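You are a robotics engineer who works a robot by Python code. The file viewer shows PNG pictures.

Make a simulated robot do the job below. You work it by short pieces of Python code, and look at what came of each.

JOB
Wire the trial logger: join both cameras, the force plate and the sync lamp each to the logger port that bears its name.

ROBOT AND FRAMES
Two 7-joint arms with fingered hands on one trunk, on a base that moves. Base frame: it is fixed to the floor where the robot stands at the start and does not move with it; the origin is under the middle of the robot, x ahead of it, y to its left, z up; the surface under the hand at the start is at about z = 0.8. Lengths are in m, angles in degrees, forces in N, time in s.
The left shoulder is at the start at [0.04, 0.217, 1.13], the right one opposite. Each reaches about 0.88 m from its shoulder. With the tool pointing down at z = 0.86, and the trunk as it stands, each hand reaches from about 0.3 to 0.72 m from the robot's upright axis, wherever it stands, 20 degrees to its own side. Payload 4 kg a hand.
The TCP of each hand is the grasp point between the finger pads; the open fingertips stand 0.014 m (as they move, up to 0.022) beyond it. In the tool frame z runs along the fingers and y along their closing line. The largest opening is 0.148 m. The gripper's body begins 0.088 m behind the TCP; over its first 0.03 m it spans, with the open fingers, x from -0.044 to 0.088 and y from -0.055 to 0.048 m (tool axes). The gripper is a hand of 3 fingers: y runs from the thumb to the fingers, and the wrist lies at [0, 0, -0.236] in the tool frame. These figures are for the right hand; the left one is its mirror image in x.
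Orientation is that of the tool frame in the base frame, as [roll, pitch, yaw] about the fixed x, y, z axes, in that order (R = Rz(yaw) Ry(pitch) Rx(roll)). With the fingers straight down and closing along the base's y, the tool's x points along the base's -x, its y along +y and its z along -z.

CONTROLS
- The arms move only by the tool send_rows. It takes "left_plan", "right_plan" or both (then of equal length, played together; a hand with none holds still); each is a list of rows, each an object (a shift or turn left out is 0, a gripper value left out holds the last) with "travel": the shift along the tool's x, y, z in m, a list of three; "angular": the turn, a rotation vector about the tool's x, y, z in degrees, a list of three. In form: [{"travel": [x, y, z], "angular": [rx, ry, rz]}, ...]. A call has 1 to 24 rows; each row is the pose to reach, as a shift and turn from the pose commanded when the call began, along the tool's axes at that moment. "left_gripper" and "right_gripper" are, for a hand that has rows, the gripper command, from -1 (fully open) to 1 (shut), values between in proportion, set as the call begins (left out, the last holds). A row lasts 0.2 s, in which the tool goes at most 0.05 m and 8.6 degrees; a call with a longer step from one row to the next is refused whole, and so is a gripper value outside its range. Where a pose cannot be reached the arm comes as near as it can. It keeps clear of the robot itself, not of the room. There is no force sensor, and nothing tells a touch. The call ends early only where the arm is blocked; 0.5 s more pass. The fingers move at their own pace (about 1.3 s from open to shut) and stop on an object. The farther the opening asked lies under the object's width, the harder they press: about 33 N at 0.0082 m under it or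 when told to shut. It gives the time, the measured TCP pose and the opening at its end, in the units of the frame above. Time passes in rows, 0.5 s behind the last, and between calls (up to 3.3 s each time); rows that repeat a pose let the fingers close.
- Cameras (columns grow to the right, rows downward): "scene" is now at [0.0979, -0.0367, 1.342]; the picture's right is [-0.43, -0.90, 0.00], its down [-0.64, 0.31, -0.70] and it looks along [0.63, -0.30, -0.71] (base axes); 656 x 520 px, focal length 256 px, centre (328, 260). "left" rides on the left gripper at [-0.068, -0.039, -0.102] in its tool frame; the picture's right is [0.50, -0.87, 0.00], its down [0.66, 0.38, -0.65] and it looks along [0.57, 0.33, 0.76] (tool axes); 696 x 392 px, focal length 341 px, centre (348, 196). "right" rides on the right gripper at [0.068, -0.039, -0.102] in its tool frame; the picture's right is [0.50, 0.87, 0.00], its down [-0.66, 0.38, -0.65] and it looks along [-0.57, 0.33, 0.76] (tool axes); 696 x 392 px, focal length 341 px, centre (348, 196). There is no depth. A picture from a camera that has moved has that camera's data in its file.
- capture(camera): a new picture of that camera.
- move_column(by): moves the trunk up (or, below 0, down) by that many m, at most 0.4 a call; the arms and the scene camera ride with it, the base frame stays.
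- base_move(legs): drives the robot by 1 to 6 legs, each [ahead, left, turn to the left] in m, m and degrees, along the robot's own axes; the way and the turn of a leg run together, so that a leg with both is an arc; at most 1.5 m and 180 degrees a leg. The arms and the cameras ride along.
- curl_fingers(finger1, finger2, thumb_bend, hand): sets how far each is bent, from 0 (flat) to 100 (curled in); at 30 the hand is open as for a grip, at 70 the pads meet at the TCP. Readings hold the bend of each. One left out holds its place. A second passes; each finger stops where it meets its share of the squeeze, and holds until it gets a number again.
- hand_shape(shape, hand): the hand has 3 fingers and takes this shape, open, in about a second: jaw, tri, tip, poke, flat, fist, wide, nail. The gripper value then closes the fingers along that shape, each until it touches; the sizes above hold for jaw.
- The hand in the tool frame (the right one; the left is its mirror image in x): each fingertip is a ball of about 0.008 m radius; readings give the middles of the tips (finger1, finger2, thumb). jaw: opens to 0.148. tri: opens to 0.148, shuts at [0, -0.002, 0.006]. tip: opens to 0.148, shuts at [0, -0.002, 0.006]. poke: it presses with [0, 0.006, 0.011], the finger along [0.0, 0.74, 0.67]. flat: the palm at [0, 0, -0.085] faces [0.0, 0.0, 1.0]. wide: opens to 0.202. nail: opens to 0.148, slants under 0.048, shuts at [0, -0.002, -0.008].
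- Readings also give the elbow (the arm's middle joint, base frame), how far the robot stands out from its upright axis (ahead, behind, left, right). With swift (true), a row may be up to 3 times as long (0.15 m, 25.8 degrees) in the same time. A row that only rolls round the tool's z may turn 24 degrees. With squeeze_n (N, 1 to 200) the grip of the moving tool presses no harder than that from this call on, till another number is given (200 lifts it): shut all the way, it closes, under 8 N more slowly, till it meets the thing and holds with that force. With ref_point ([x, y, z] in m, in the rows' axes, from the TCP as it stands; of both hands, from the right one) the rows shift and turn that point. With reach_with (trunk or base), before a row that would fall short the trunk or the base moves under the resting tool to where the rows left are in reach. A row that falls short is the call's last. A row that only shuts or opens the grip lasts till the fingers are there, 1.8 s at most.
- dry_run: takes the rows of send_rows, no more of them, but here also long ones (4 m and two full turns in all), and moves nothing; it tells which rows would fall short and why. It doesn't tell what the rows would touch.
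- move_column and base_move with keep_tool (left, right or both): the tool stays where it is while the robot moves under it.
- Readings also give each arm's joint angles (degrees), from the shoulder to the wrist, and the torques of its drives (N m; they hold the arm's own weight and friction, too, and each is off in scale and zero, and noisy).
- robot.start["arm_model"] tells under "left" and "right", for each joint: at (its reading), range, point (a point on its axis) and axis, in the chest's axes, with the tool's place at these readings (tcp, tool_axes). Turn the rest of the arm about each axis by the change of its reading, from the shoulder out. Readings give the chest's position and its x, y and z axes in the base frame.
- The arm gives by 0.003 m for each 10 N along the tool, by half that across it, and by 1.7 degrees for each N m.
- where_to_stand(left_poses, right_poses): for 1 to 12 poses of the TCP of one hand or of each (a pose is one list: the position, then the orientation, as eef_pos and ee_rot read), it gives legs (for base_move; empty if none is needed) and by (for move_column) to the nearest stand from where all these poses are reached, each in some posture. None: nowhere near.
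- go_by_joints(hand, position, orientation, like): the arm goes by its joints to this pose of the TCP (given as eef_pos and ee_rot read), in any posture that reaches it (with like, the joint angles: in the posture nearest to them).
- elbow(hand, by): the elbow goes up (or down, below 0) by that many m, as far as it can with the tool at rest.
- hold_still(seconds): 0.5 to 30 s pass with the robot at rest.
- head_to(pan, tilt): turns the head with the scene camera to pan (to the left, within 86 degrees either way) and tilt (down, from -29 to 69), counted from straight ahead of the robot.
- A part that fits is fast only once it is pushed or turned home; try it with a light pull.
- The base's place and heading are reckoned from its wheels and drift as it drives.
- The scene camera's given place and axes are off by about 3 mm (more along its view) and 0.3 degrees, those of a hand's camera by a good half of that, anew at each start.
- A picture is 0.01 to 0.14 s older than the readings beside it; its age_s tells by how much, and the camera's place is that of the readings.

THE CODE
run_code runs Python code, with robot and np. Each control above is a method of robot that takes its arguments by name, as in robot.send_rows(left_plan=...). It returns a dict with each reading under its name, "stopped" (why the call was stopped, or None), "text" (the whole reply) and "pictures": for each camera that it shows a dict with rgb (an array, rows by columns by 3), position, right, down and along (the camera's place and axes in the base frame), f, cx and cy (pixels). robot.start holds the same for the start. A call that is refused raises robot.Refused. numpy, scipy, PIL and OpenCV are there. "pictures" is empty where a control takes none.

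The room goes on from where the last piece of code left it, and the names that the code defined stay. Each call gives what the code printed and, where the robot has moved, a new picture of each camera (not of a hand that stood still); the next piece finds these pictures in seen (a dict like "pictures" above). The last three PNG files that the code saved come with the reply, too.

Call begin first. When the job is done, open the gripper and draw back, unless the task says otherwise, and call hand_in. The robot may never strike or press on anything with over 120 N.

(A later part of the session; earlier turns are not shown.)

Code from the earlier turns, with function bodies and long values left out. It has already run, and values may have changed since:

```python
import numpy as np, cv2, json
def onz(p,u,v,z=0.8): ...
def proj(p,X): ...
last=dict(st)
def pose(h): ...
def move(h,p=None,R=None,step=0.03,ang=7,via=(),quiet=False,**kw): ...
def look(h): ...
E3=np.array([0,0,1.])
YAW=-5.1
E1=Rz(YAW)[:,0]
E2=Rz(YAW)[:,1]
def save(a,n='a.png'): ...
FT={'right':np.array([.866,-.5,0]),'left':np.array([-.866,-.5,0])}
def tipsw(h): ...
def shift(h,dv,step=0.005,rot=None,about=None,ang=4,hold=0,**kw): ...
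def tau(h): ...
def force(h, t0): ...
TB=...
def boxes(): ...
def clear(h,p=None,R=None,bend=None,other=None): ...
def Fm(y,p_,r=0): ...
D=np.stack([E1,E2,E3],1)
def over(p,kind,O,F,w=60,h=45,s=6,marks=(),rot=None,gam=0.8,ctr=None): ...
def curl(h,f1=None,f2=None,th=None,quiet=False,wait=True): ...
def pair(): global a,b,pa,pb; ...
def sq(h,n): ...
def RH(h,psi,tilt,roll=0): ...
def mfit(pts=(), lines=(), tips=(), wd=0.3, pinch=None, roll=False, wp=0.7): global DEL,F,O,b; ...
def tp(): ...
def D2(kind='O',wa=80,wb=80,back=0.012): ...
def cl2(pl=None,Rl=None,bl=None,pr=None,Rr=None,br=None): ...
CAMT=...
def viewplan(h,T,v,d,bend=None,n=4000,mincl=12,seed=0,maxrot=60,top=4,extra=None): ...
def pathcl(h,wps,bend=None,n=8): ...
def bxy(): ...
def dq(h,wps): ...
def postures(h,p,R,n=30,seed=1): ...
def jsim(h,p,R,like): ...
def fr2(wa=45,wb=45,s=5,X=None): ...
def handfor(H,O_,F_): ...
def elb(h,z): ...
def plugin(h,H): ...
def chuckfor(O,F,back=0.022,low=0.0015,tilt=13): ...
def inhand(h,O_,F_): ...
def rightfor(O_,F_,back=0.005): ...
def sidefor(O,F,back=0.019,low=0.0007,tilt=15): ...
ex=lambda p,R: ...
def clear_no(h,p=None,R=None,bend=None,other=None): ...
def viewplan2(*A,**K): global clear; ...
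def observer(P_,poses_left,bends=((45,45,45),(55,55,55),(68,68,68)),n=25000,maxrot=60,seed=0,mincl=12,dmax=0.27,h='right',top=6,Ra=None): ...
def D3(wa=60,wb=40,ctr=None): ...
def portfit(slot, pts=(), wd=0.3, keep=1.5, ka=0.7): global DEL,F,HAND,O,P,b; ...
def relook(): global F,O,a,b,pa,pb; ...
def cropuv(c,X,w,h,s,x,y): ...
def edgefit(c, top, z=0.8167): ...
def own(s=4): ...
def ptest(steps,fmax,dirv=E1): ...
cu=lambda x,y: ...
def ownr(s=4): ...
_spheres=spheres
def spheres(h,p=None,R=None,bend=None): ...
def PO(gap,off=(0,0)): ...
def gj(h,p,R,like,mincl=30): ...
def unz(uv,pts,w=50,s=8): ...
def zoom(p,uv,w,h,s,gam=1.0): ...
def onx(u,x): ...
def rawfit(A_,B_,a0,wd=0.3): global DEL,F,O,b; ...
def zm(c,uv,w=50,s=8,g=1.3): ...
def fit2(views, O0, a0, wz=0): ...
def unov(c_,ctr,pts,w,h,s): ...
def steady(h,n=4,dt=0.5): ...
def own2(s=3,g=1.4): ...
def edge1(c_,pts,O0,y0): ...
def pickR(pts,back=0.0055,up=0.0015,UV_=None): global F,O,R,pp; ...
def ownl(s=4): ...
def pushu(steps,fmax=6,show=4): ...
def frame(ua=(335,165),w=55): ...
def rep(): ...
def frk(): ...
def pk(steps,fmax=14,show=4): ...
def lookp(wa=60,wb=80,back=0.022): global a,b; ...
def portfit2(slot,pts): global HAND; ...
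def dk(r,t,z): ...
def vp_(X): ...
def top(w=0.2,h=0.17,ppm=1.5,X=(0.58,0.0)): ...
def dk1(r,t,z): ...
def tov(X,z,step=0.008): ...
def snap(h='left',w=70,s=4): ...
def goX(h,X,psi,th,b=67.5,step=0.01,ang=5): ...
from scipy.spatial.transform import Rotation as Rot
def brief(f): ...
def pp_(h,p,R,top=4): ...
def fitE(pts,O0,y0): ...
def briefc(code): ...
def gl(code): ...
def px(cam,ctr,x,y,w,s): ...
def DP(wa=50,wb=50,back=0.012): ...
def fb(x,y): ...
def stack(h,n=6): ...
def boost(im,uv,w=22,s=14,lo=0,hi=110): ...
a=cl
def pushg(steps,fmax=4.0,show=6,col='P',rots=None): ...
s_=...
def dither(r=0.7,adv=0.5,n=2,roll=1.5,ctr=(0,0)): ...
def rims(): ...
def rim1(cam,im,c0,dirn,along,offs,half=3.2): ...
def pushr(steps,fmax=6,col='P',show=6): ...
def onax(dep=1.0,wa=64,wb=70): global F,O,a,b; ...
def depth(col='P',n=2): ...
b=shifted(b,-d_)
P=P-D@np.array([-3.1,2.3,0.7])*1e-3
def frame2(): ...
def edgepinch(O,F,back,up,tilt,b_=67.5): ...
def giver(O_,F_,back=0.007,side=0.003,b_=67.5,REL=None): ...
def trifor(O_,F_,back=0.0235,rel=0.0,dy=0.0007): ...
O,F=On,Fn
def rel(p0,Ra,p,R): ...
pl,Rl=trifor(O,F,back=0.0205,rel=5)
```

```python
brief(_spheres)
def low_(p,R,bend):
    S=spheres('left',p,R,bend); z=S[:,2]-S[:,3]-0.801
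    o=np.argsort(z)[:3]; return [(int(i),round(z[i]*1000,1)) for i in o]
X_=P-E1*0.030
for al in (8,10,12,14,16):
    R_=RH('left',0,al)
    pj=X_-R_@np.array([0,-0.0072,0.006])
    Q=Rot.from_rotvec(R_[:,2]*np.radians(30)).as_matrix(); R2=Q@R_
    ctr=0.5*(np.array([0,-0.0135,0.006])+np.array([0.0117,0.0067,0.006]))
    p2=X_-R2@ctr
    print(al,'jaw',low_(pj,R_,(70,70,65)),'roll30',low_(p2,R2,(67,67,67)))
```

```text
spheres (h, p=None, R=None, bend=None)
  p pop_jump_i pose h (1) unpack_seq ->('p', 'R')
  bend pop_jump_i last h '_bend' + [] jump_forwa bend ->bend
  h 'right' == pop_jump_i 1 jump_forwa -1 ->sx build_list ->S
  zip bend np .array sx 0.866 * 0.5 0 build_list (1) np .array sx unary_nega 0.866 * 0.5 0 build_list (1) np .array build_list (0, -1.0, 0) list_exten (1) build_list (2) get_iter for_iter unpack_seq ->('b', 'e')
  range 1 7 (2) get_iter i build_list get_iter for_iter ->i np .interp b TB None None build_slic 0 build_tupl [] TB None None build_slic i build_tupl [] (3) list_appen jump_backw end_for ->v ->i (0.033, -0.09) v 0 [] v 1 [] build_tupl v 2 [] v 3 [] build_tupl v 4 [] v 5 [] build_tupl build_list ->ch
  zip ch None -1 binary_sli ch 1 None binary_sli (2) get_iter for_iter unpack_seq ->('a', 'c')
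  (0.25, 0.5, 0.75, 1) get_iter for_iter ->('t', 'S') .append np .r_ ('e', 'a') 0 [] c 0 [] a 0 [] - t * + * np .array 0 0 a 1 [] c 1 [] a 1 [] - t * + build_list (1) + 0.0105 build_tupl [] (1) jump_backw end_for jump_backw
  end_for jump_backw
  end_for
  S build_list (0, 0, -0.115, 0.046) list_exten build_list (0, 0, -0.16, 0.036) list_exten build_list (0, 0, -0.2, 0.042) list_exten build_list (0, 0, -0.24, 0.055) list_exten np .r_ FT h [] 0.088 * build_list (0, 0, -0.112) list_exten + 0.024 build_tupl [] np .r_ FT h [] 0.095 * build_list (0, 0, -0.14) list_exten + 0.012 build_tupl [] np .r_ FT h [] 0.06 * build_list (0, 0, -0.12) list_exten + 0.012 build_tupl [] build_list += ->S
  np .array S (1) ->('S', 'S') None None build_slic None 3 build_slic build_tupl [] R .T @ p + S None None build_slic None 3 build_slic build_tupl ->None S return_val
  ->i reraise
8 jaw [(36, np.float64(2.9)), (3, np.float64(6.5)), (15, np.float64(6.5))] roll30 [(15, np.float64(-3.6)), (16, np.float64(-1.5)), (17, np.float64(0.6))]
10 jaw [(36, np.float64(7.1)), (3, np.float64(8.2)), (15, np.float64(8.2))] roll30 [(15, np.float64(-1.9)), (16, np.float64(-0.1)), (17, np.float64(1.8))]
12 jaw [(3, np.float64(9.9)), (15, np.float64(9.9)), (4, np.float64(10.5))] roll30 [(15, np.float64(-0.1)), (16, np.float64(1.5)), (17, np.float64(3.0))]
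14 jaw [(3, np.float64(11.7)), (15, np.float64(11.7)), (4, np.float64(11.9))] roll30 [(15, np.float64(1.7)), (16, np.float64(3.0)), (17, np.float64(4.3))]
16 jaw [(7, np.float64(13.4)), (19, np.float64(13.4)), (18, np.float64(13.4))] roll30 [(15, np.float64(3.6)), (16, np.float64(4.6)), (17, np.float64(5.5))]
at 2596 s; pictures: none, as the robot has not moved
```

```python
print(np.round(np.array(last['right_fingertips'])*1000,1).tolist(),last['right_bend'])
curl('right',69.8,69.8)
curl('left',65,65,67.5)
pair(); tp(); D2('U',64,56,0.016)
```

```text
[[7.5, 4.4, 5.4], [-11.2, 6.6, 6.4], [-0.5, -98.6, -3.1]] [70.0, 68.0, 30.0]
bend [68.0, 69.0, 30.0] tips [[7.8, 6.6, 6.9], [-8.8, 2.9, 6.3], [-0.1, -99.7, -3.6]]
bend [64.0, 65.0, 67.0] tips [[-16.1, 10.3, 5.2], [15.0, 9.0, 5.7], [-0.1, -12.2, 5.2]]
right tips [[-1.6, -2.6, 6.2], [-9.4, -2.6, -9.9], [-48.3, -94.1, 23.7]] 
left tips [[-20.8, 14.0, -6.6], [-21.2, -14.6, -7.4], [-18.7, 0.9, 15.6]]
at 2601 s; pictures: scene, left, a.png
```

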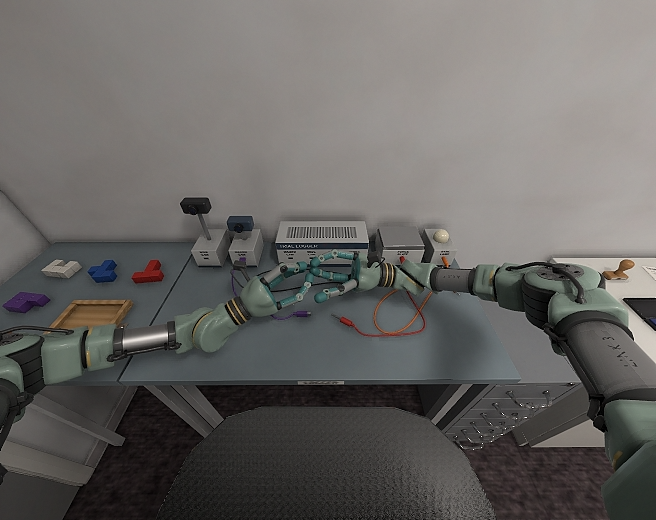

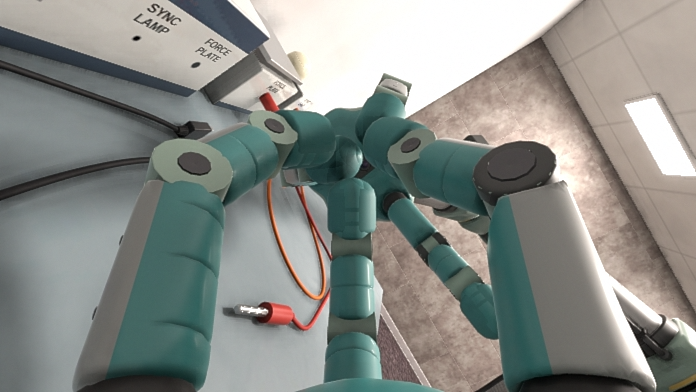

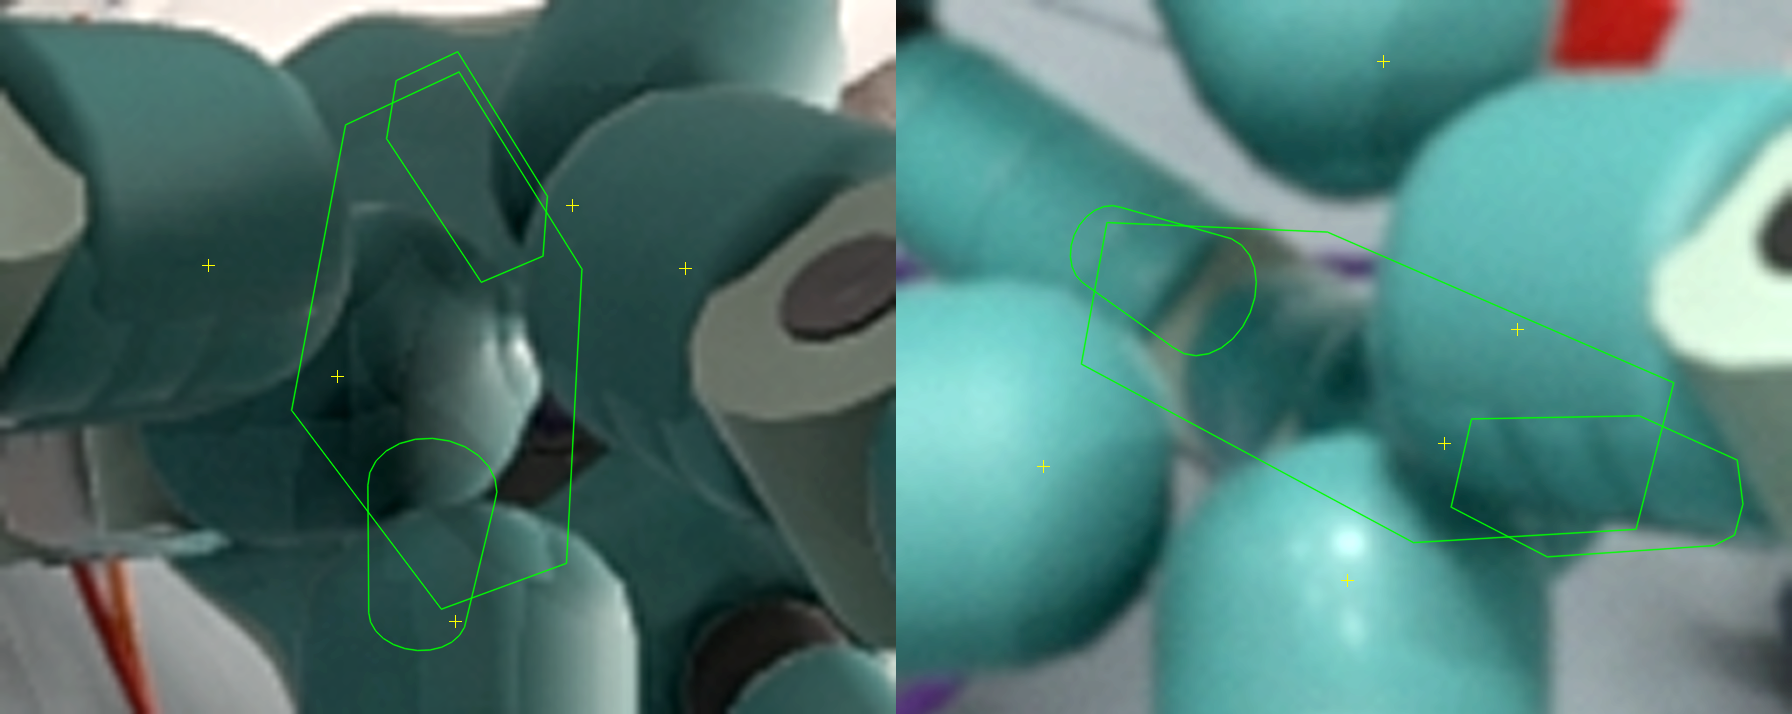

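```python
p_,R_=pose('right'); shift('right',-R_[:,2]*0.05+E3*0.03,step=0.015)
p_,R_=pose('left'); shift('left',E3*0.04-R_[:,2]*0.02,step=0.015)
s_=look('scene')
Tq=onz(s_,308,314,0.808); print(Tq,onz(s_,292,314,0.808))
save(zoom(s_,(290,300),90,55,8))
brief(viewplan); brief(pickR)
```

```text
Traceback (most recent call last):
  File "code595", line 3, in <module>
    s_=look('scene')
  File "code15", line 3, in look
    upd(robot.hold_still(seconds=0.5));p=cap(h);p=dict(p);p['eef']=pose(h);p['q']=list(last[h+'_joint angles']);p['hand']=h;return p
                                                                   ~~~~^^^
  File "code5", line 9, in pose
    def pose(h): return np.array(last[h+'_eef_pos']),rpy2R(last[h+'_ee_rot'])
                                 ~~~~^^^^^^^^^^^^^^
KeyError: 'scene_eef_pos'
at 2604 s; pictures: scene, right, left
```

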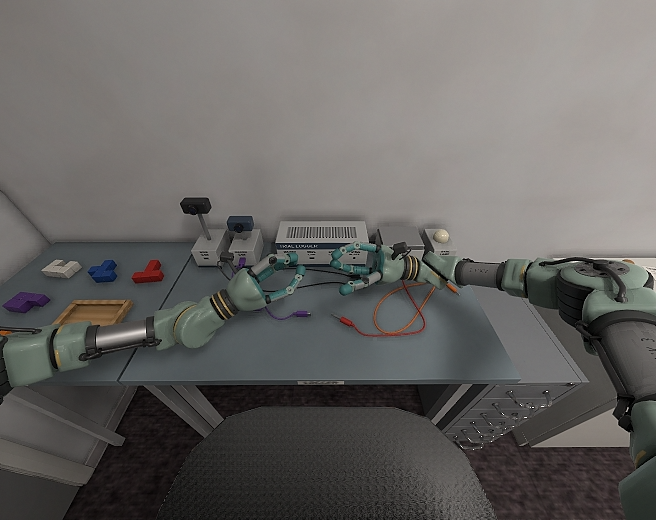

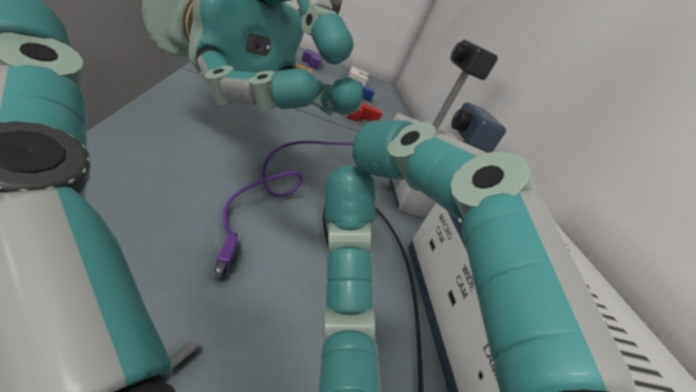

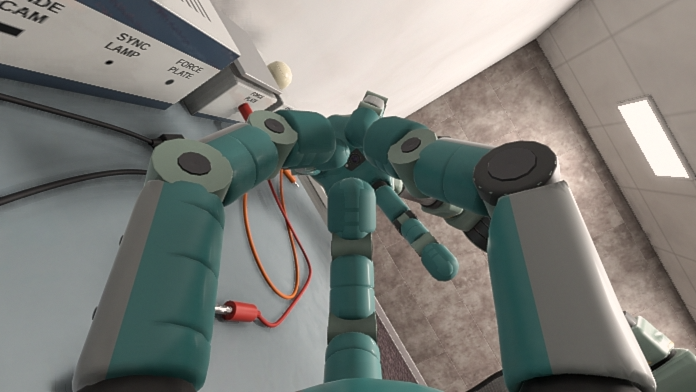

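```python
print(np.round(TB*np.r_[1,[1000]*6],0))
print([(n,np.round(lo,3),np.round(hi,3)) for n,o,lo,hi in boxes()])
print(CAMT['right'],FT)
```

```text
[[  0.  75. -55.  95. -30. 112. -14.]
 [ 30.  66. -47.  77. -16.  82.   6.]
 [ 45.  63. -45.  64. -12.  55.   6.]
 [ 55.  58. -43.  50. -10.  36.   6.]
 [ 66.  46. -39.  32.  -8.  15.   6.]
 [ 80.  36. -38.  13. -14.  -8.  -8.]
 [100.  31. -39.  -3. -32. -24. -43.]]
[('WC', array([ 0.   , -0.036, -0.05 ]), array([0.11 , 0.036, 0.029])), ('MC', array([ 0.   , -0.036, -0.05 ]), array([0.11 , 0.036, 0.029])), ('L1', array([ 0.   , -0.229, -0.05 ]), array([0.11 , 0.037, 0.059])), ('FP', array([ 0.   , -0.061, -0.05 ]), array([0.11 , 0.061, 0.042])), ('SL', array([ 0.   , -0.031, -0.05 ]), array([0.11 , 0.031, 0.029])), ('WChead', array([ 0.015, -0.04 ,  0.   ]), array([0.08, 0.04, 0.21])), ('MChead', array([ 0.015, -0.04 ,  0.   ]), array([0.08 , 0.04 , 0.125])), ('bulb', array([ 0.02, -0.02,  0.  ]), array([0.08 , 0.02 , 0.068]))]
(array([ 0.068, -0.039, -0.102]), array([[ 0.5  , -0.657, -0.564],
       [ 0.866,  0.38 ,  0.326],
       [ 0.   , -0.651,  0.759]])) {'right': array([ 0.866, -0.5  ,  0.   ]), 'left': array([-0.866, -0.5  ,  0.   ])}
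at 2604 s; pictures: none, as the robot has not moved
```

```python
FE={'right':[np.array([0.866,0.5,0]),np.array([-0.866,0.5,0]),np.array([0,-1.0,0])],'left':[np.array([-0.866,0.5,0]),np.array([0.866,0.5,0]),np.array([0,-1.0,0])]}
def tipat(h,i,bend):
    return FE[h][i]*np.interp(bend,TB[:,0],TB[:,5])+np.array([0,0,np.interp(bend,TB[:,0],TB[:,6])])
def distal(h,i,bend):
    j=FE[h][i]*np.interp(bend,TB[:,0],TB[:,3])+np.array([0,0,np.interp(bend,TB[:,0],TB[:,4])])
    d=tipat(h,i,bend)-j; return d/np.linalg.norm(d)
BX=boxes()
def boxcl(S):
    m=1
    for n,o,lo,hi in BX:
        X=(S[:,:3]-o)@D
        m=min(m,(np.linalg.norm(np.maximum(np.maximum(lo-X,X-hi),0),axis=1)-S[:,3]).min())
    return m
def pushsearch(Pp,back=0.016,tilt=11,n=6000,seed=0,depths=(1,5)):
    rng=np.random.default_rng(seed)
    SLs=[];Ts=[]
    for dep in depths:
        O_=Pp-E1*(9.5-dep)*1e-3
        pl,Rl=sidefor(O_,D,back,0.0005,tilt)
        SLs.append(spheres('left',pl,Rl,(65.5,65.5,63))); Ts.append(O_+D@np.array([-35.2,-9.9,5.9])*1e-3)
    def ev(x,i):
        R=Rot.from_rotvec(x[:3]).as_matrix(); bd=np.clip(x[3:6],0,100).copy(); bd[i]=np.clip(bd[i],45,72)
        worst=1;cb=1;cd=1
        for SL_,T in zip(SLs,Ts):
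            p=T-R@tipat('right',i,bd[i]); S=spheres('right',p,R,bd)
            d=np.linalg.norm(S[:,None,:3]-SL_[None,:,:3],axis=2)-S[:,None,3]-SL_[None,:,3]
            worst=min(worst,d.min()+0.003); cb=min(cb,boxcl(S)); cd=min(cd,(S[:,2]-S[:,3]).min()-0.801)
        dd=R@distal('right',i,bd[i]); nrm=np.cross(R@FE['right'][i],R[:,2])
        side=abs(nrm@E1)
        return min(worst,cb,cd-0.005)*1000-8*side+3*(dd@E1),worst,cb,cd,side,dd@E1,p,R,bd
    res=[]
    for k in range(n):
        i=k%3
        z=rng.normal(size=3); z/=np.linalg.norm(z)
        if z@E3>0 or z@E2<-0.2 or z@E1<-0.1: continue
        x_=np.cross(z,rng.normal(size=3)); x_/=np.linalg.norm(x_)
        R=np.stack([x_,np.cross(z,x_),z],1)
        x=np.r_[Rot.from_matrix(R).as_rotvec(),rng.choice([0,30,55,85,100],3)]; x[3+i]=rng.uniform(50,70)
        res.append((ev(x,i)[0],i,x))
    res.sort(key=lambda t:-t[0]); out=[]
    for s,i,x in res[:14]:
        for it in range(220):
            x2=x+rng.normal(size=6)*np.r_[[0.05]*3,[5]*3]; s2=ev(x2,i)[0]
            if s2>s: s,x=s2,x2
        out.append((s,i,x,ev(x,i)))
    out.sort(key=lambda t:-t[0])
    for s,i,x,e in out:
        print('%.1f f%d other %.1f box %.1f desk %.0f side %.2f along %.2f'%(s,i,e[1]*1e3,e[2]*1e3,e[3]*1e3,e[4],e[5]),np.round(e[8]),'z',np.round(e[7][:,2]@D,2),'y',np.round(e[7][:,1]@D,2))
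    return out
PS=pushsearch(P)
```

```text
3.1 f2 other 0.1 box 29.5 desk 35 side 0.00 along 1.00 [100. 100.  46.] z [ 0.85  0.41 -0.34] y [ 0.53 -0.65  0.54]
3.1 f1 other 0.1 box 28.3 desk 35 side 0.00 along 1.00 [ 95.  69. 100.] z [ 0.52  0.61 -0.6 ] y [-0.43 -0.42 -0.8 ]
3.1 f1 other 0.1 box 24.8 desk 35 side 0.00 along 1.00 [94. 72. 93.] z [ 0.43  0.62 -0.66] y [-0.45 -0.48 -0.75]
3.1 f2 other 0.1 box 21.8 desk 35 side 0.00 along 1.00 [ 2. 81. 63.] z [ 0.62  0.58 -0.52] y [ 0.78 -0.47  0.42]
3.1 f0 other 0.1 box 9.9 desk 12 side 0.00 along 1.00 [59. 36. 74.] z [ 0.66  0.58 -0.48] y [-0.37  0.81  0.46]
3.1 f2 other 0.1 box 17.2 desk 35 side 0.00 along 1.00 [85. 93. 54.] z [ 0.72  0.51 -0.47] y [ 0.69 -0.53  0.49]
3.0 f2 other 0.1 box 9.5 desk 35 side 0.00 along 0.98 [85. 80. 45.] z [ 0.81  0.27 -0.53] y [ 0.59 -0.36  0.72]
3.0 f1 other 0.1 box 10.4 desk 35 side 0.00 along 0.98 [83. 72.  6.] z [ 0.34  0.38 -0.86] y [-0.47 -0.72 -0.51]
3.0 f1 other 0.1 box 10.9 desk 35 side 0.00 along 0.97 [ 0. 45.  0.] z [ 0.77  0.14 -0.62] y [-0.31 -0.76 -0.57]
3.0 f1 other 0.1 box 4.6 desk 35 side 0.00 along 0.95 [95. 45. 83.] z [ 0.72  0.6  -0.34] y [-0.35 -0.11 -0.93]
1.9 f1 other 0.1 box 2.7 desk 25 side 0.14 along 0.99 [ 1. 45. 90.] z [ 0.84  0.32 -0.43] y [-0.38 -0.2  -0.9 ]
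-1.3 f2 other 0.1 box 19.3 desk 35 side 0.01 along -0.43 [83.  0. 66.] z [ 0.38  0.27 -0.88] y [-0.92  0.13 -0.36]
-2.1 f1 other -0.2 box 12.0 desk 5 side 0.04 along -0.56 [59. 62. 15.] z [ 0.2   0.3  -0.93] y [0.52 0.77 0.36]
-3.3 f0 other -0.6 box 16.6 desk 5 side 0.15 along -0.50 [ 70.  58. 100.] z [ 0.42  0.6  -0.68] y [ 0.58 -0.76 -0.31]
at 2604 s; pictures: none, as the robot has not moved
```

```python
DEL=np.zeros(3); pair()
O=onz(b,224,262,0.8088); T_=onz(b,234,236,0.8088); print(O,T_)
y_=np.degrees(np.arctan2(*(O-T_)[[1,0]]))-YAW; print(y_)
F=Fm(y_,0,90)
save(over(b,'U',O,F,w=40,h=40,s=10,ctr=O-F[:,0]*0.012,rot=False))
for tilt in (40,):
    p_,R_=edgepinch(O,F,0.018,0.02,tilt); pp_('left',p_,R_,6)
    p_,R_=sidefor(P-E1*0.012,D,0.018,-0.005,tilt); pp_('left',p_,R_,6)
```

```text
[ 0.5131 -0.1585  0.8088] [ 0.5161 -0.1279  0.8088]
-90.53571783246792
    left [63, 42, -75, 93, -87, 62, -73] 51 [0.35 0.25 1.01]
    left [65, 43, -78, 93, 128, -60, 139] 33 [0.35 0.25 1.02]
    left [103, -20, 145, 93, -50, -104, 52] 2 [ 0.4  -0.09  1.2 ]
    left [33, 0, 6, 93, 128, -162, -172] 0 [0.29 0.03 0.85]
    left [104, 29, -147, 93, -153, -34, 67] 0 [0.4  0.18 1.19]
    left [101, -23, 140, 93, 65, 111, 164] 0 [ 0.4  -0.11  1.18]
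    left [63, 27, -74, 99, 47, -92, -82] 45 [0.38 0.16 0.99]
    left [36, 6, -27, 99, 147, 101, -3] 17 [0.3  0.05 0.86]
    left [106, 13, -142, 99, -164, 59, 110] 0 [0.42 0.08 1.21]
at 2605 s; pictures: scene, a.png
```

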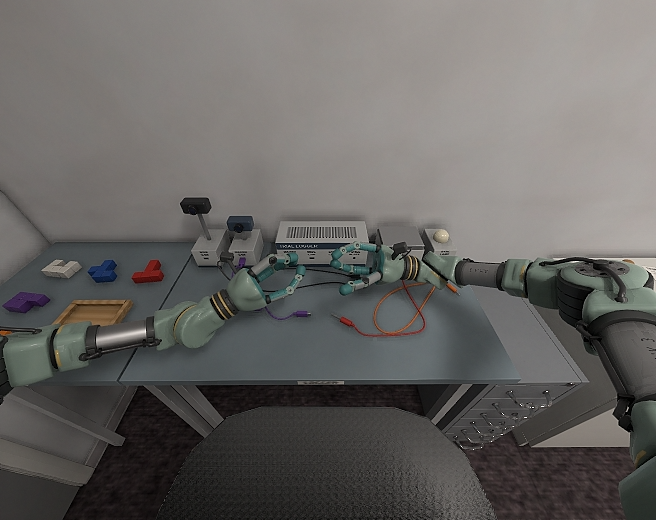

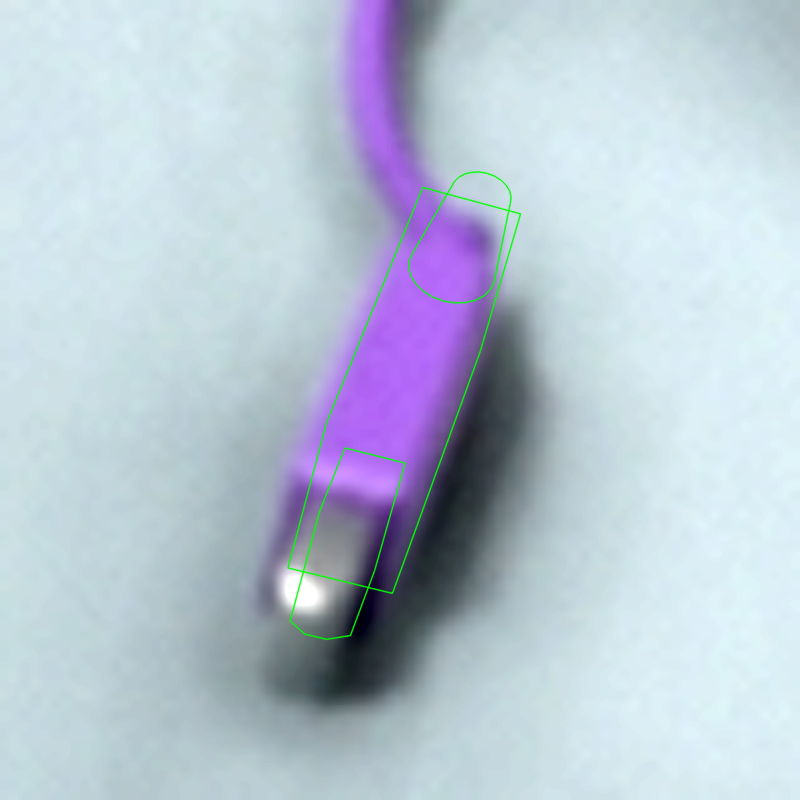

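```python
O=np.array([0.5118,-0.162,0.8088]); F=Fm(-90,0,90)
brief(postures)
for tilt in (40,25):
  print('tilt',tilt)
  for y_,X_ in ((-90,(0.512,-0.162,0.83)),(-65,(0.55,-0.16,0.85)),(-45,(0.58,-0.15,0.85)),(-25,(0.62,-0.135,0.85)),(0,(0.67,-0.118,0.842))):
    p_,R_=sidefor(np.array(X_),Fm(y_,0,0),0.018,-0.005,tilt)
    r_=postures('left',p_,R_)
    r_=[t for t in r_ if t[1]>3]
    r_.sort(key=lambda t:t[2][2])
    print(y_,[(np.round(q[4:]).astype(int).tolist(),round(float(e[2]),2)) for q,m,e in r_])
```

```text
postures (h, p, R, n=30, seed=1)
  make_cell
  np .random .default_rng seed (1) ->rng np .array AM h [] 'range' [] (1) ->rg build_list ->out
  range n (1) get_iter for_iter ->k
  ik h np .array p (1) ('R', 'rg') None None build_slic 0 build_tupl [] rng .random 7 (1) rg None None build_slic 1 build_tupl [] rg None None build_slic 0 build_tupl [] - * + (4) unpack_seq ->q ->('e', 'm')
  e 0.01 < pop_jump_i jump_backw all q build_tupl <code> make_funct set_functi out get_iter (0) (1) to_bool pop_jump_i jump_backw out .append q m fk h q True (3) 2 [] 3 [] build_tupl (1) jump_backw
  end_for
  out return_val
tilt 40
-90 [([-88, 61, -70], 1.02), ([127, -57, 140], 1.03)]
-65 [([-113, 44, -19], 1.04), ([133, 2, 138], 1.2)]
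-45 [([72, -92, -154], 0.87), ([-148, 56, 14], 1.01), ([54, -45, -125], 1.07)]
-25 [([53, -84, -119], 0.93), ([49, -70, -102], 1.02)]
0 [([154, 104, 13], 0.89), ([48, -96, -78], 0.99)]
tilt 25
-90 [([132, -71, 132], 0.94), ([-76, 63, -89], 0.96), ([-145, -44, 60], 1.14), ([57, 131, 149], 1.15)]
-65 [([95, -62, 165], 0.89), ([-97, 27, -34], 1.0), ([121, -6, 134], 1.08), ([-111, -7, 12], 1.11)]
-45 [([-150, 55, -11], 0.88), ([17, -30, -107], 1.04), ([148, 33, 103], 1.12)]
-25 [([31, -65, -125], 0.89), ([21, -60, -96], 0.98), ([159, 60, 80], 1.07)]
0 [([146, 90, 38], 0.9), ([21, -91, -82], 0.92)]
at 2605 s; pictures: none, as the robot has not moved
```

```python
curl('right',68,68,60)
p_,R_=pose('right'); cp_=np.array(b['position'])
tgt=O-E2*0.115+E3*0.055-E1*0.0
# turn the hand so that the camera sits low and in front of the plug
best=None
rng=np.random.default_rng(0); c_,M_=CAMT['right']
for k in range(20000):
    R2=Rot.from_rotvec(rng.normal(size=3)*0.6).as_matrix()@R_
    d_=rng.uniform(0.10,0.16); el=np.radians(rng.uniform(8,35)); az=np.radians(rng.uniform(-25,25))
    cp=O+F[:,0]*0.009+d_*(np.cos(el)*(F[:,0]*np.cos(az)+E1*np.sin(az))+E3*np.sin(el))
    x=(R2@M_).T@(O-cp); 
    if x[2]<0.05: continue
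    u=np.array([348,196])+341*x[:2]/x[2]
    if not(60<u[0]<640 and 40<u[1]<350): continue
    p2=cp-R2@c_; S=spheres('right',p2,R2,(68,68,60))
    if (S[:,2]-S[:,3]).min()<0.801+0.028: continue
    v=(O-cp)/np.linalg.norm(O-cp); t=np.clip((S[:36,:3]-cp)@v,0,d_)
    if (np.linalg.norm(S[:36,:3]-cp-np.outer(t,v),axis=1)).min()<0.022: continue
    if boxcl(S)<0.02 or cl2(None,None,None,p2,R2,(68,68,60))[0]<15: continue
    sc=d_*1000+2*np.degrees(el)+0.6*np.degrees(np.linalg.norm(Rot.from_matrix(R2@R_.T).as_rotvec()))
    if best is None or sc<best[0]: best=(sc,p2,R2,d_,np.degrees(el),u)
print(best[0],best[1],best[3:],dq('right',[(best[1],best[2])]),pathcl('right',[(best[1],best[2])]) if False else '')
```

```text
bend [68.0, 68.0, 61.0] tips [[9.6, 6.7, 6.0], [-10.5, 4.4, 5.6], [-0.3, -27.4, 6.2]]
Traceback (most recent call last):
  File "code600", line 22, in <module>
    print(best[0],best[1],best[3:],dq('right',[(best[1],best[2])]),pathcl('right',[(best[1],best[2])]) if False else '')
          ~~~~^^^
TypeError: 'NoneType' object is not subscriptable
at 2608 s; pictures: scene, right
```

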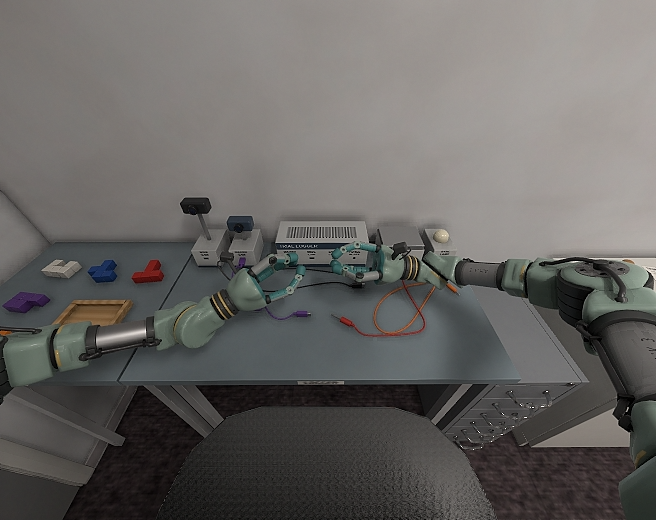

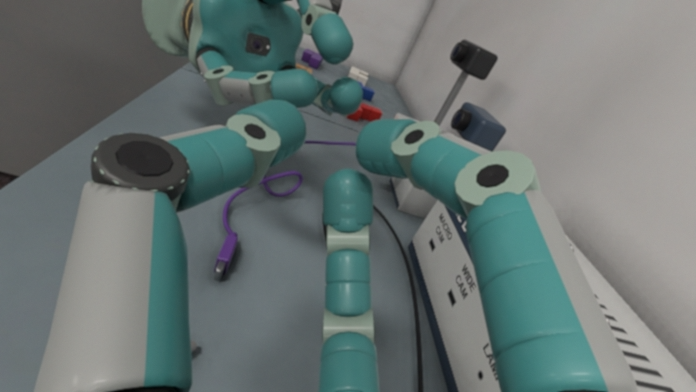

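```python
sq('left',8); curl('left',58,58,66)
pk_,Rk_=edgepinch(O,F,0.016,0.03,40,b_=58)
print(clear('left',pk_,Rk_),dq('left',[(pk_+E3*0.03,Rk_),(pk_,Rk_)]))
print(jsim('left',pk_,Rk_,[63,42,-75,93,-87,62,-73]))
```

```text
bend [57.0, 57.0, 65.0] tips [[-27.6, 16.1, 5.1], [26.8, 16.0, 6.2], [-0.1, -16.1, 6.3]]
{'desk': 24, 'L1': 98, 'other': 74} ok
target q [ 65.  42. -76.  95. -88.  61. -69.] 0.0 min clear {'desk': 19, 'L1': 86, 'other': 54} elbow z 1.016
(array([ 64.5532,  42.1838, -75.6606,  95.4114, -87.951 ,  60.9999, -68.7808]), {'desk': 19, 'L1': 86, 'other': 54})
at 2610 s; pictures: scene, left
```

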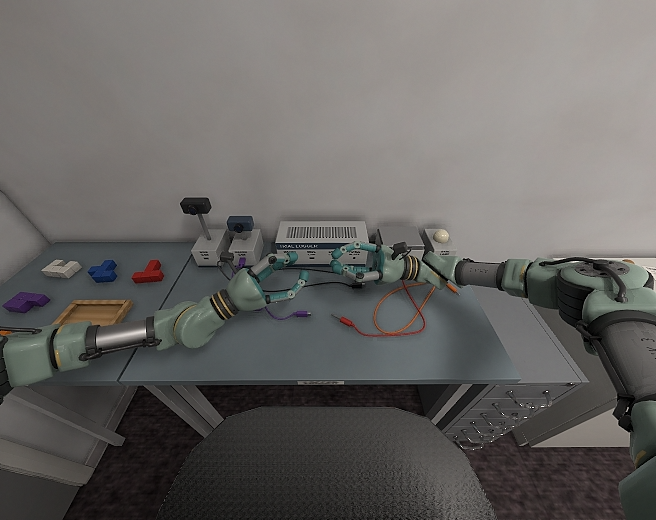

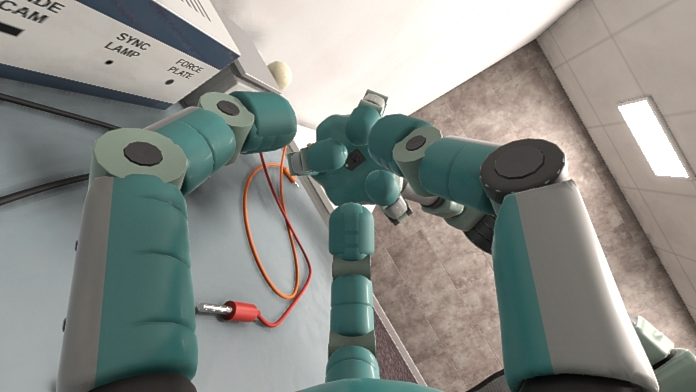

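```python
gj('left',pk_+E3*0.04,Rk_,[63,42,-75,93,-87,62,-73])
move('left',pk_,Rk_,step=0.012)
pair(); tp(); D2('U',60,40,0.014)
```

```text
target q [ 69.  43. -75.  98. -87.  63. -65.] 0.0 min clear {'desk': 52, 'L1': 85, 'other': 51} elbow z 1.016
left [ 0.512  -0.1499  0.8922] [69.3, 43.9, -75.9, 99.3, -87.0, 62.1, -64.6] [0.3506, 0.2537, 1.0446] None
left at [ 0.5128 -0.1476  0.8539] err mm [-0.1  2.4  1.1] deg [ 0.3 -0.   0.1] q [65.7, 43.0, -76.8, 96.6, -87.4, 60.0, -67.7]
right tips [[70.3, 156.5, -50.3], [68.1, 137.0, -45.2], [69.6, 151.6, -16.8]] 
left tips [[-21.2, 29.1, -27.4], [-20.2, 28.5, 27.0], [0.6, 52.9, 0.1]]
at 2616 s; pictures: scene, left, a.png
```

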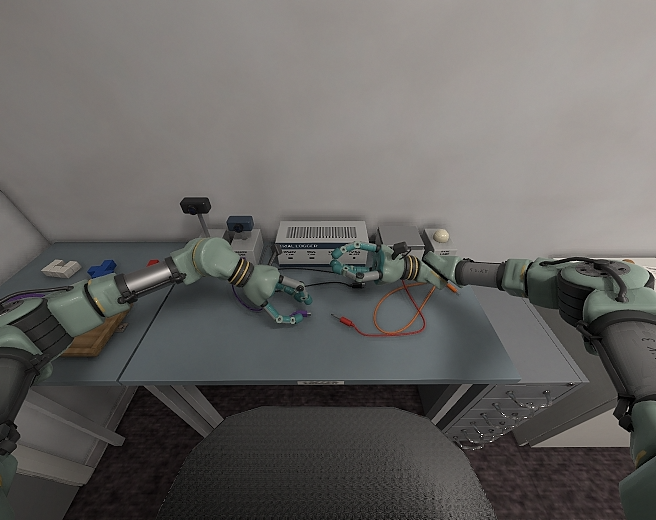

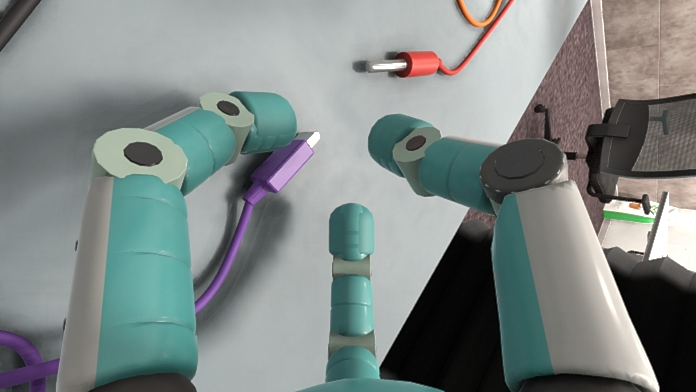

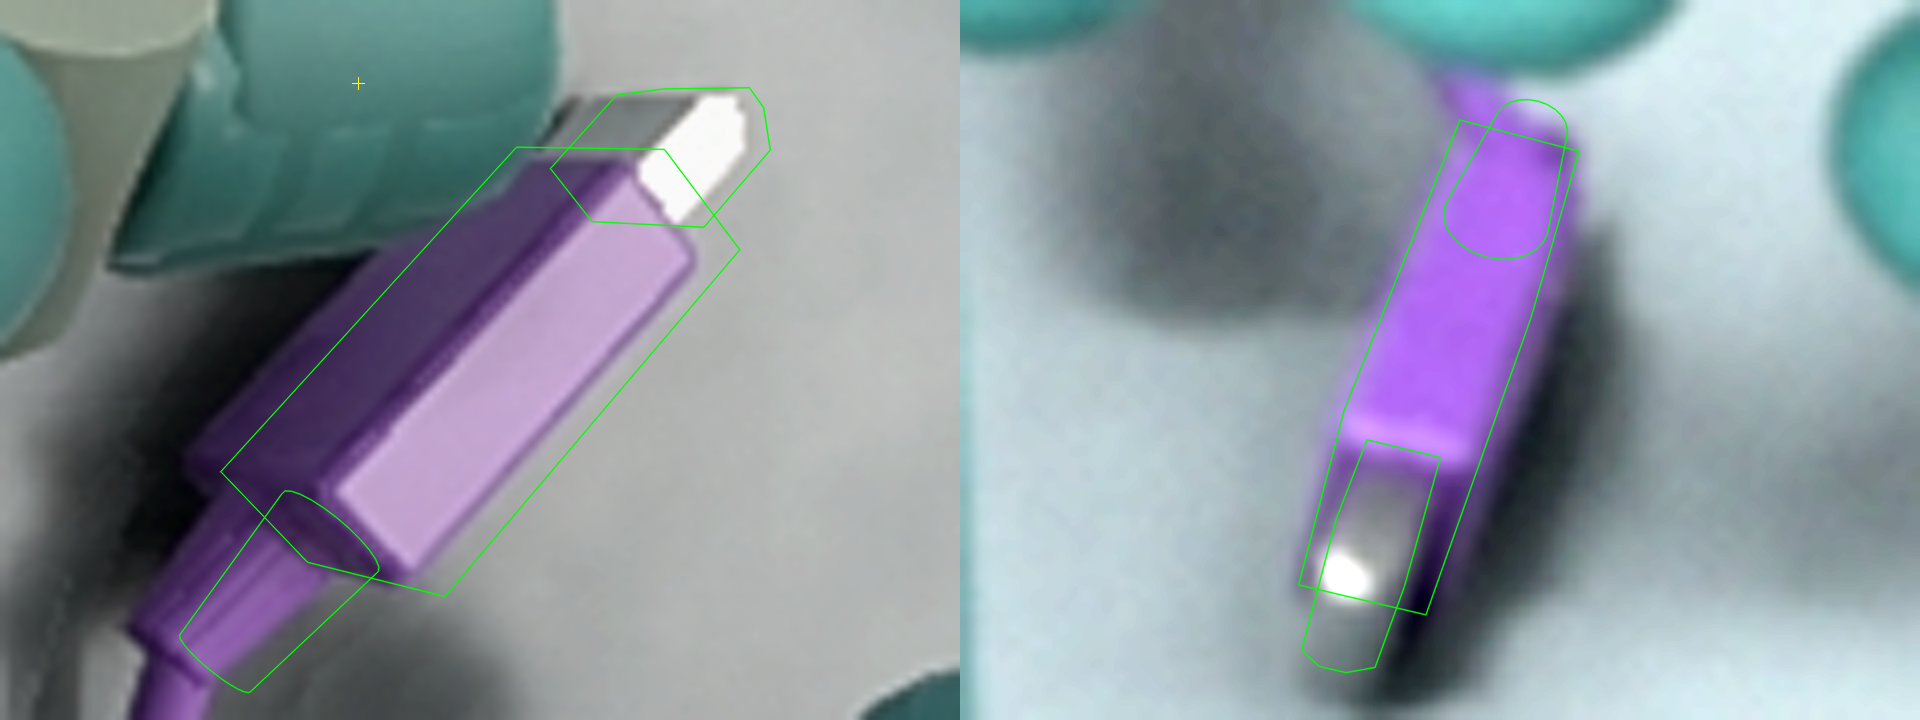

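```python
mfit(pts=[(628,168,(-0.2,7.5,-3.5)),(697,255,(-0.2,7.5,3.5)),(330,490,(-27.8,7.5,-3.5)),(412,580,(-27.8,7.5,3.5)),(190,462,(-27.8,-7.5,-3.5)),(172,652,(-38,0,0)),
 (1340,430,(-0.2,7.5,3.5)),(1478,462,(-0.2,7.5,-3.5)),(1465,140,(-27.8,7.5,3.5)),(1585,170,(-27.8,7.5,-3.5))],roll=True)
print(O)
f2=(tipsw('left')[1]-O)@F*1000
t0=tau('left')
shift('left',F@np.array([-14-f2[0],0,15-f2[2]])*1e-3,step=0.005)
shift('left',F@np.array([0,5.5-f2[1],0])*1e-3,step=0.005); tp()
shift('left',F@np.array([0,0,-10.5])*1e-3,step=0.002,hold=1); print(np.round(force('left',t0),1))
shift('left',F@np.array([0,12,8])*1e-3,step=0.004)
pair(); tp(); D2('U',70,44,0.014)
```

```text
d [-0.2 -0.2 -0.5] dO [ 0.3  0.7 -2.8] ypr [-91.9  -2.   93.4] res [ 0.7 -0.5 -0.5 -0.3  0.1  0.6 -1.1  0.1  0.2  0.3  0.5 -0.1  0.7  0.3 -1.3 -0.2  1.   0.1 -0.3 -0.3]
right tips [[64.0, 157.7, -61.6], [62.7, 138.5, -55.3], [64.7, 154.9, -27.8]] 
left tips [[-22.4, 29.6, -28.2], [-19.6, 32.3, 26.0], [-0.6, 55.7, -3.0]]
[ 0.5121 -0.1613  0.806 ]
right tips [[64.1, 157.7, -61.6], [62.8, 138.5, -55.3], [64.8, 154.9, -27.9]] 
left tips [[-15.0, 2.6, -41.1], [-12.2, 5.2, 13.2], [6.8, 28.6, -15.8]]
[ 0.4 -0.4 -0.8]
right tips [[64.1, 157.7, -61.6], [62.8, 138.5, -55.3], [64.8, 154.9, -27.9]] 
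left tips [[-14.2, 15.7, -42.1], [-11.4, 18.4, 12.2], [7.6, 41.8, -16.9]]
at 2622 s; pictures: scene, left, a.png
```

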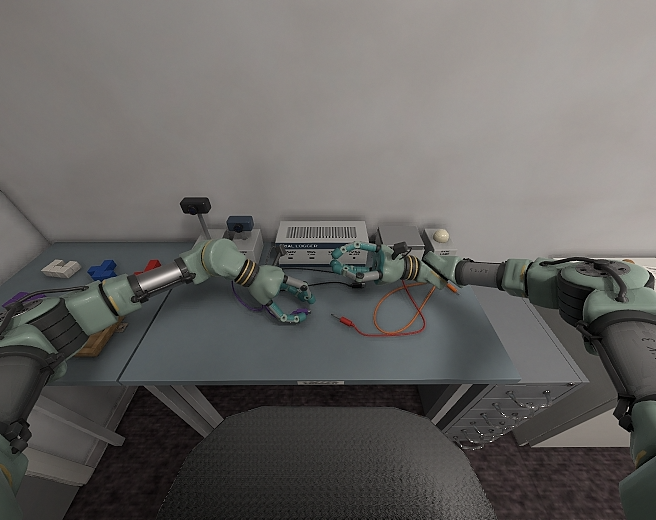

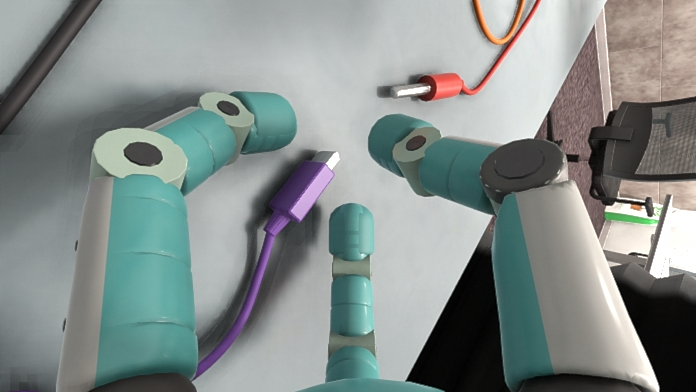

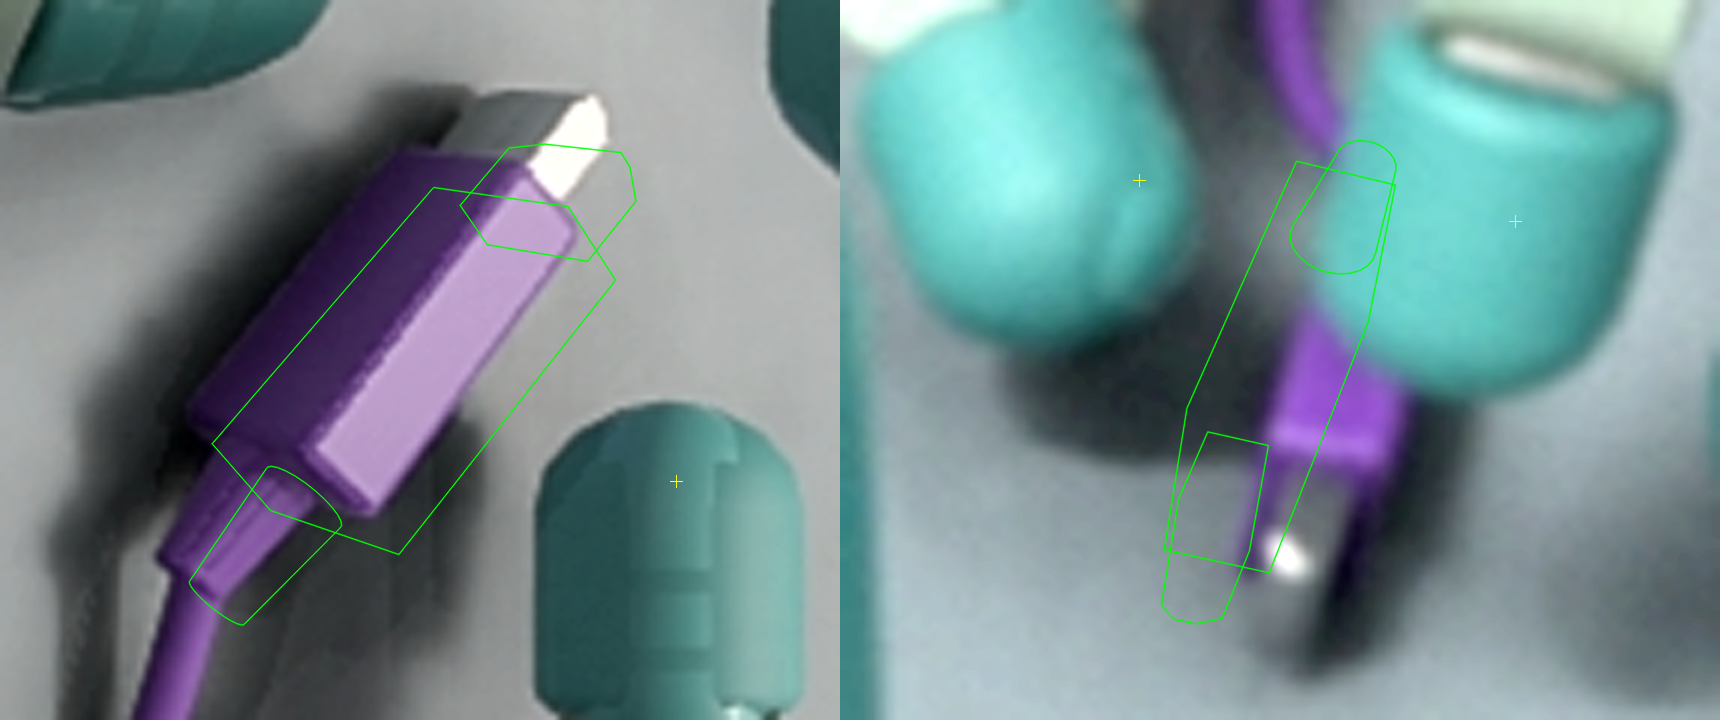

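```python
O=O-F[:,2]*0.005
f2=(tipsw('left')[1]-O)@F*1000; print(f2)
shift('left',F@np.array([-13-f2[0],9.5-f2[1],14-f2[2]])*1e-3,step=0.004); tp()
shift('left',F@np.array([0,1.0,-14])*1e-3,step=0.003,hold=1); print(np.round(force('left',t0),1))
shift('left',F@np.array([0,8,6])*1e-3,step=0.004)
pair(); tp(); D2('U',70,44,0.014)
```

```text
[-11.4061  18.404   17.1783]
right tips [[64.1, 157.6, -56.6], [62.8, 138.4, -50.3], [64.8, 154.8, -22.8]] 
left tips [[-16.0, 5.9, -40.7], [-13.2, 8.6, 13.6], [5.8, 32.0, -15.5]]
[0.1 0.3 0.6]
right tips [[64.1, 157.7, -56.6], [62.8, 138.5, -50.3], [64.8, 154.9, -22.9]] 
left tips [[-18.0, 14.3, -48.6], [-15.1, 17.3, 6.7], [3.8, 40.4, -23.3]]
at 2626 s; pictures: scene, left, a.png
```

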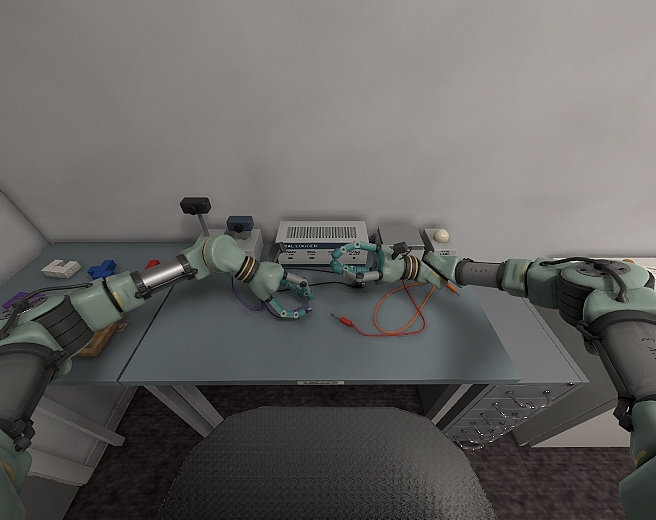

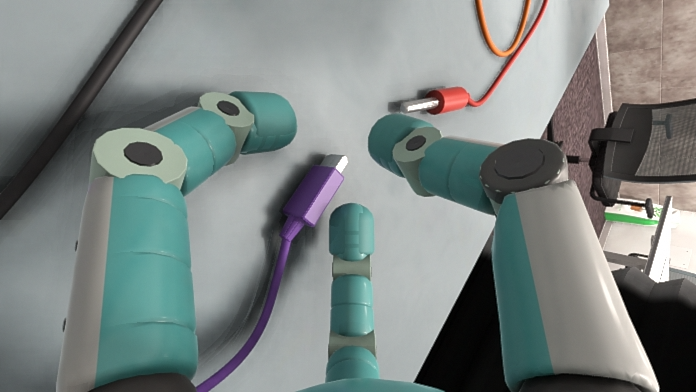

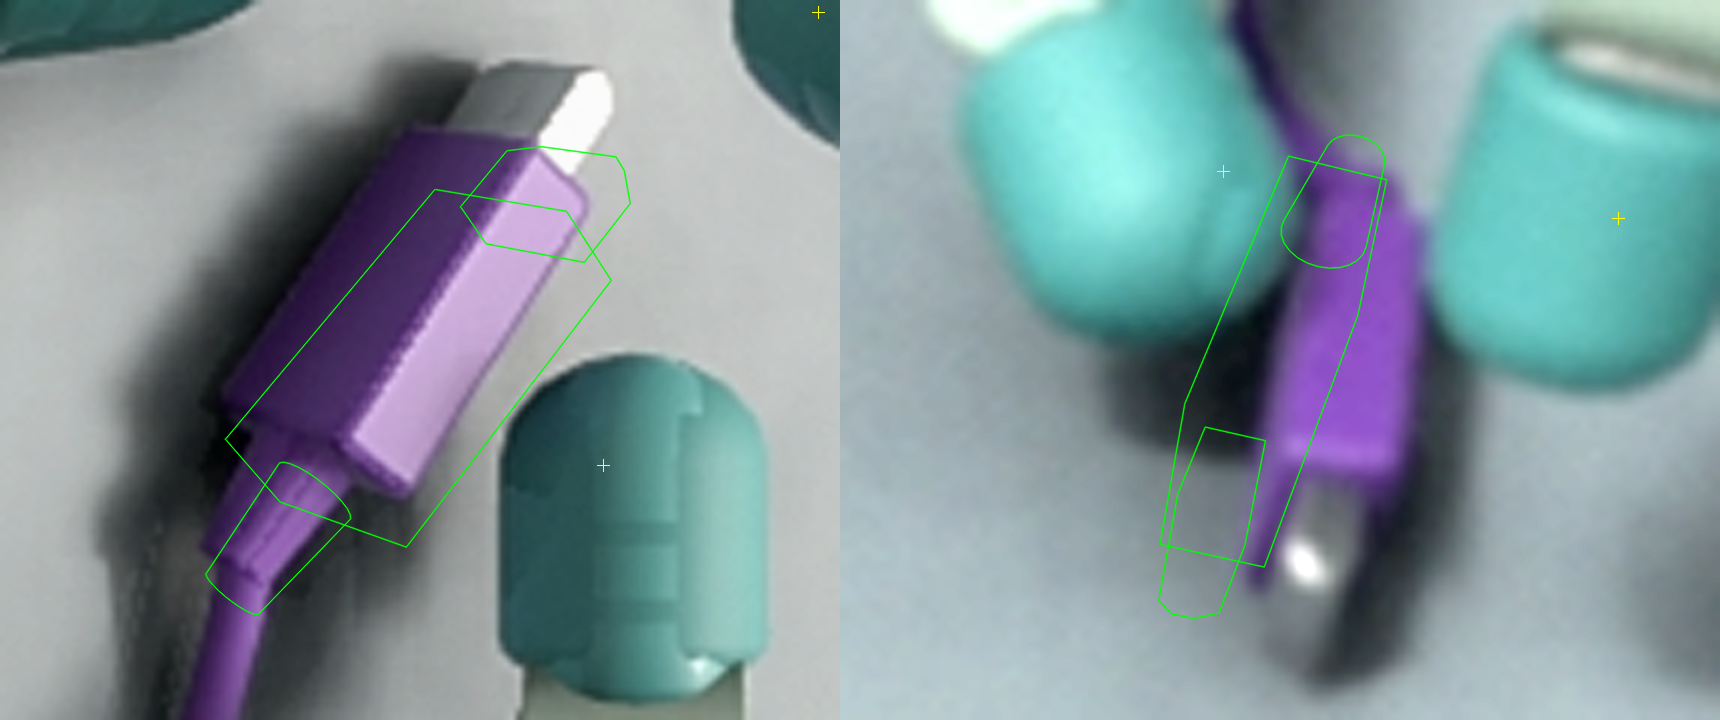

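```python
O=O-F[:,2]*0.006+F[:,0]*0.002
f1=(tipsw('left')[0]-O)@F*1000; print(f1)
shift('left',F@np.array([0,8,0])*1e-3,step=0.006)
shift('left',F@np.array([-14-f1[0],0,-15-f1[2]])*1e-3,step=0.006)
shift('left',F@np.array([0,11.5-f1[1]-8,0])*1e-3,step=0.006); tp()
ims=[]
for k in range(3):
    shift('left',F@np.array([0,0,5.5])*1e-3,step=0.003,hold=1); pair(); ims.append(np.vstack([zoom(a,proj(a,O-F[:,0]*0.012),60,50,5),zoom(b,proj(b,O-F[:,0]*0.012),60,50,5)]))
save(np.hstack(ims)); tp()
```

```text
[-19.9978  14.2939 -42.5517]
right tips [[62.0, 157.6, -50.6], [60.7, 138.4, -44.3], [62.7, 154.8, -16.8]] 
left tips [[-11.3, 11.7, -15.6], [-8.5, 14.7, 39.7], [10.5, 37.8, 9.6]]
right tips [[62.0, 157.7, -50.6], [60.7, 138.5, -44.3], [62.7, 154.9, -16.8]] 
left tips [[-11.9, 11.6, 1.6], [-9.1, 14.6, 56.8], [9.9, 37.7, 26.8]]
at 2634 s; pictures: scene, left, a.png
```

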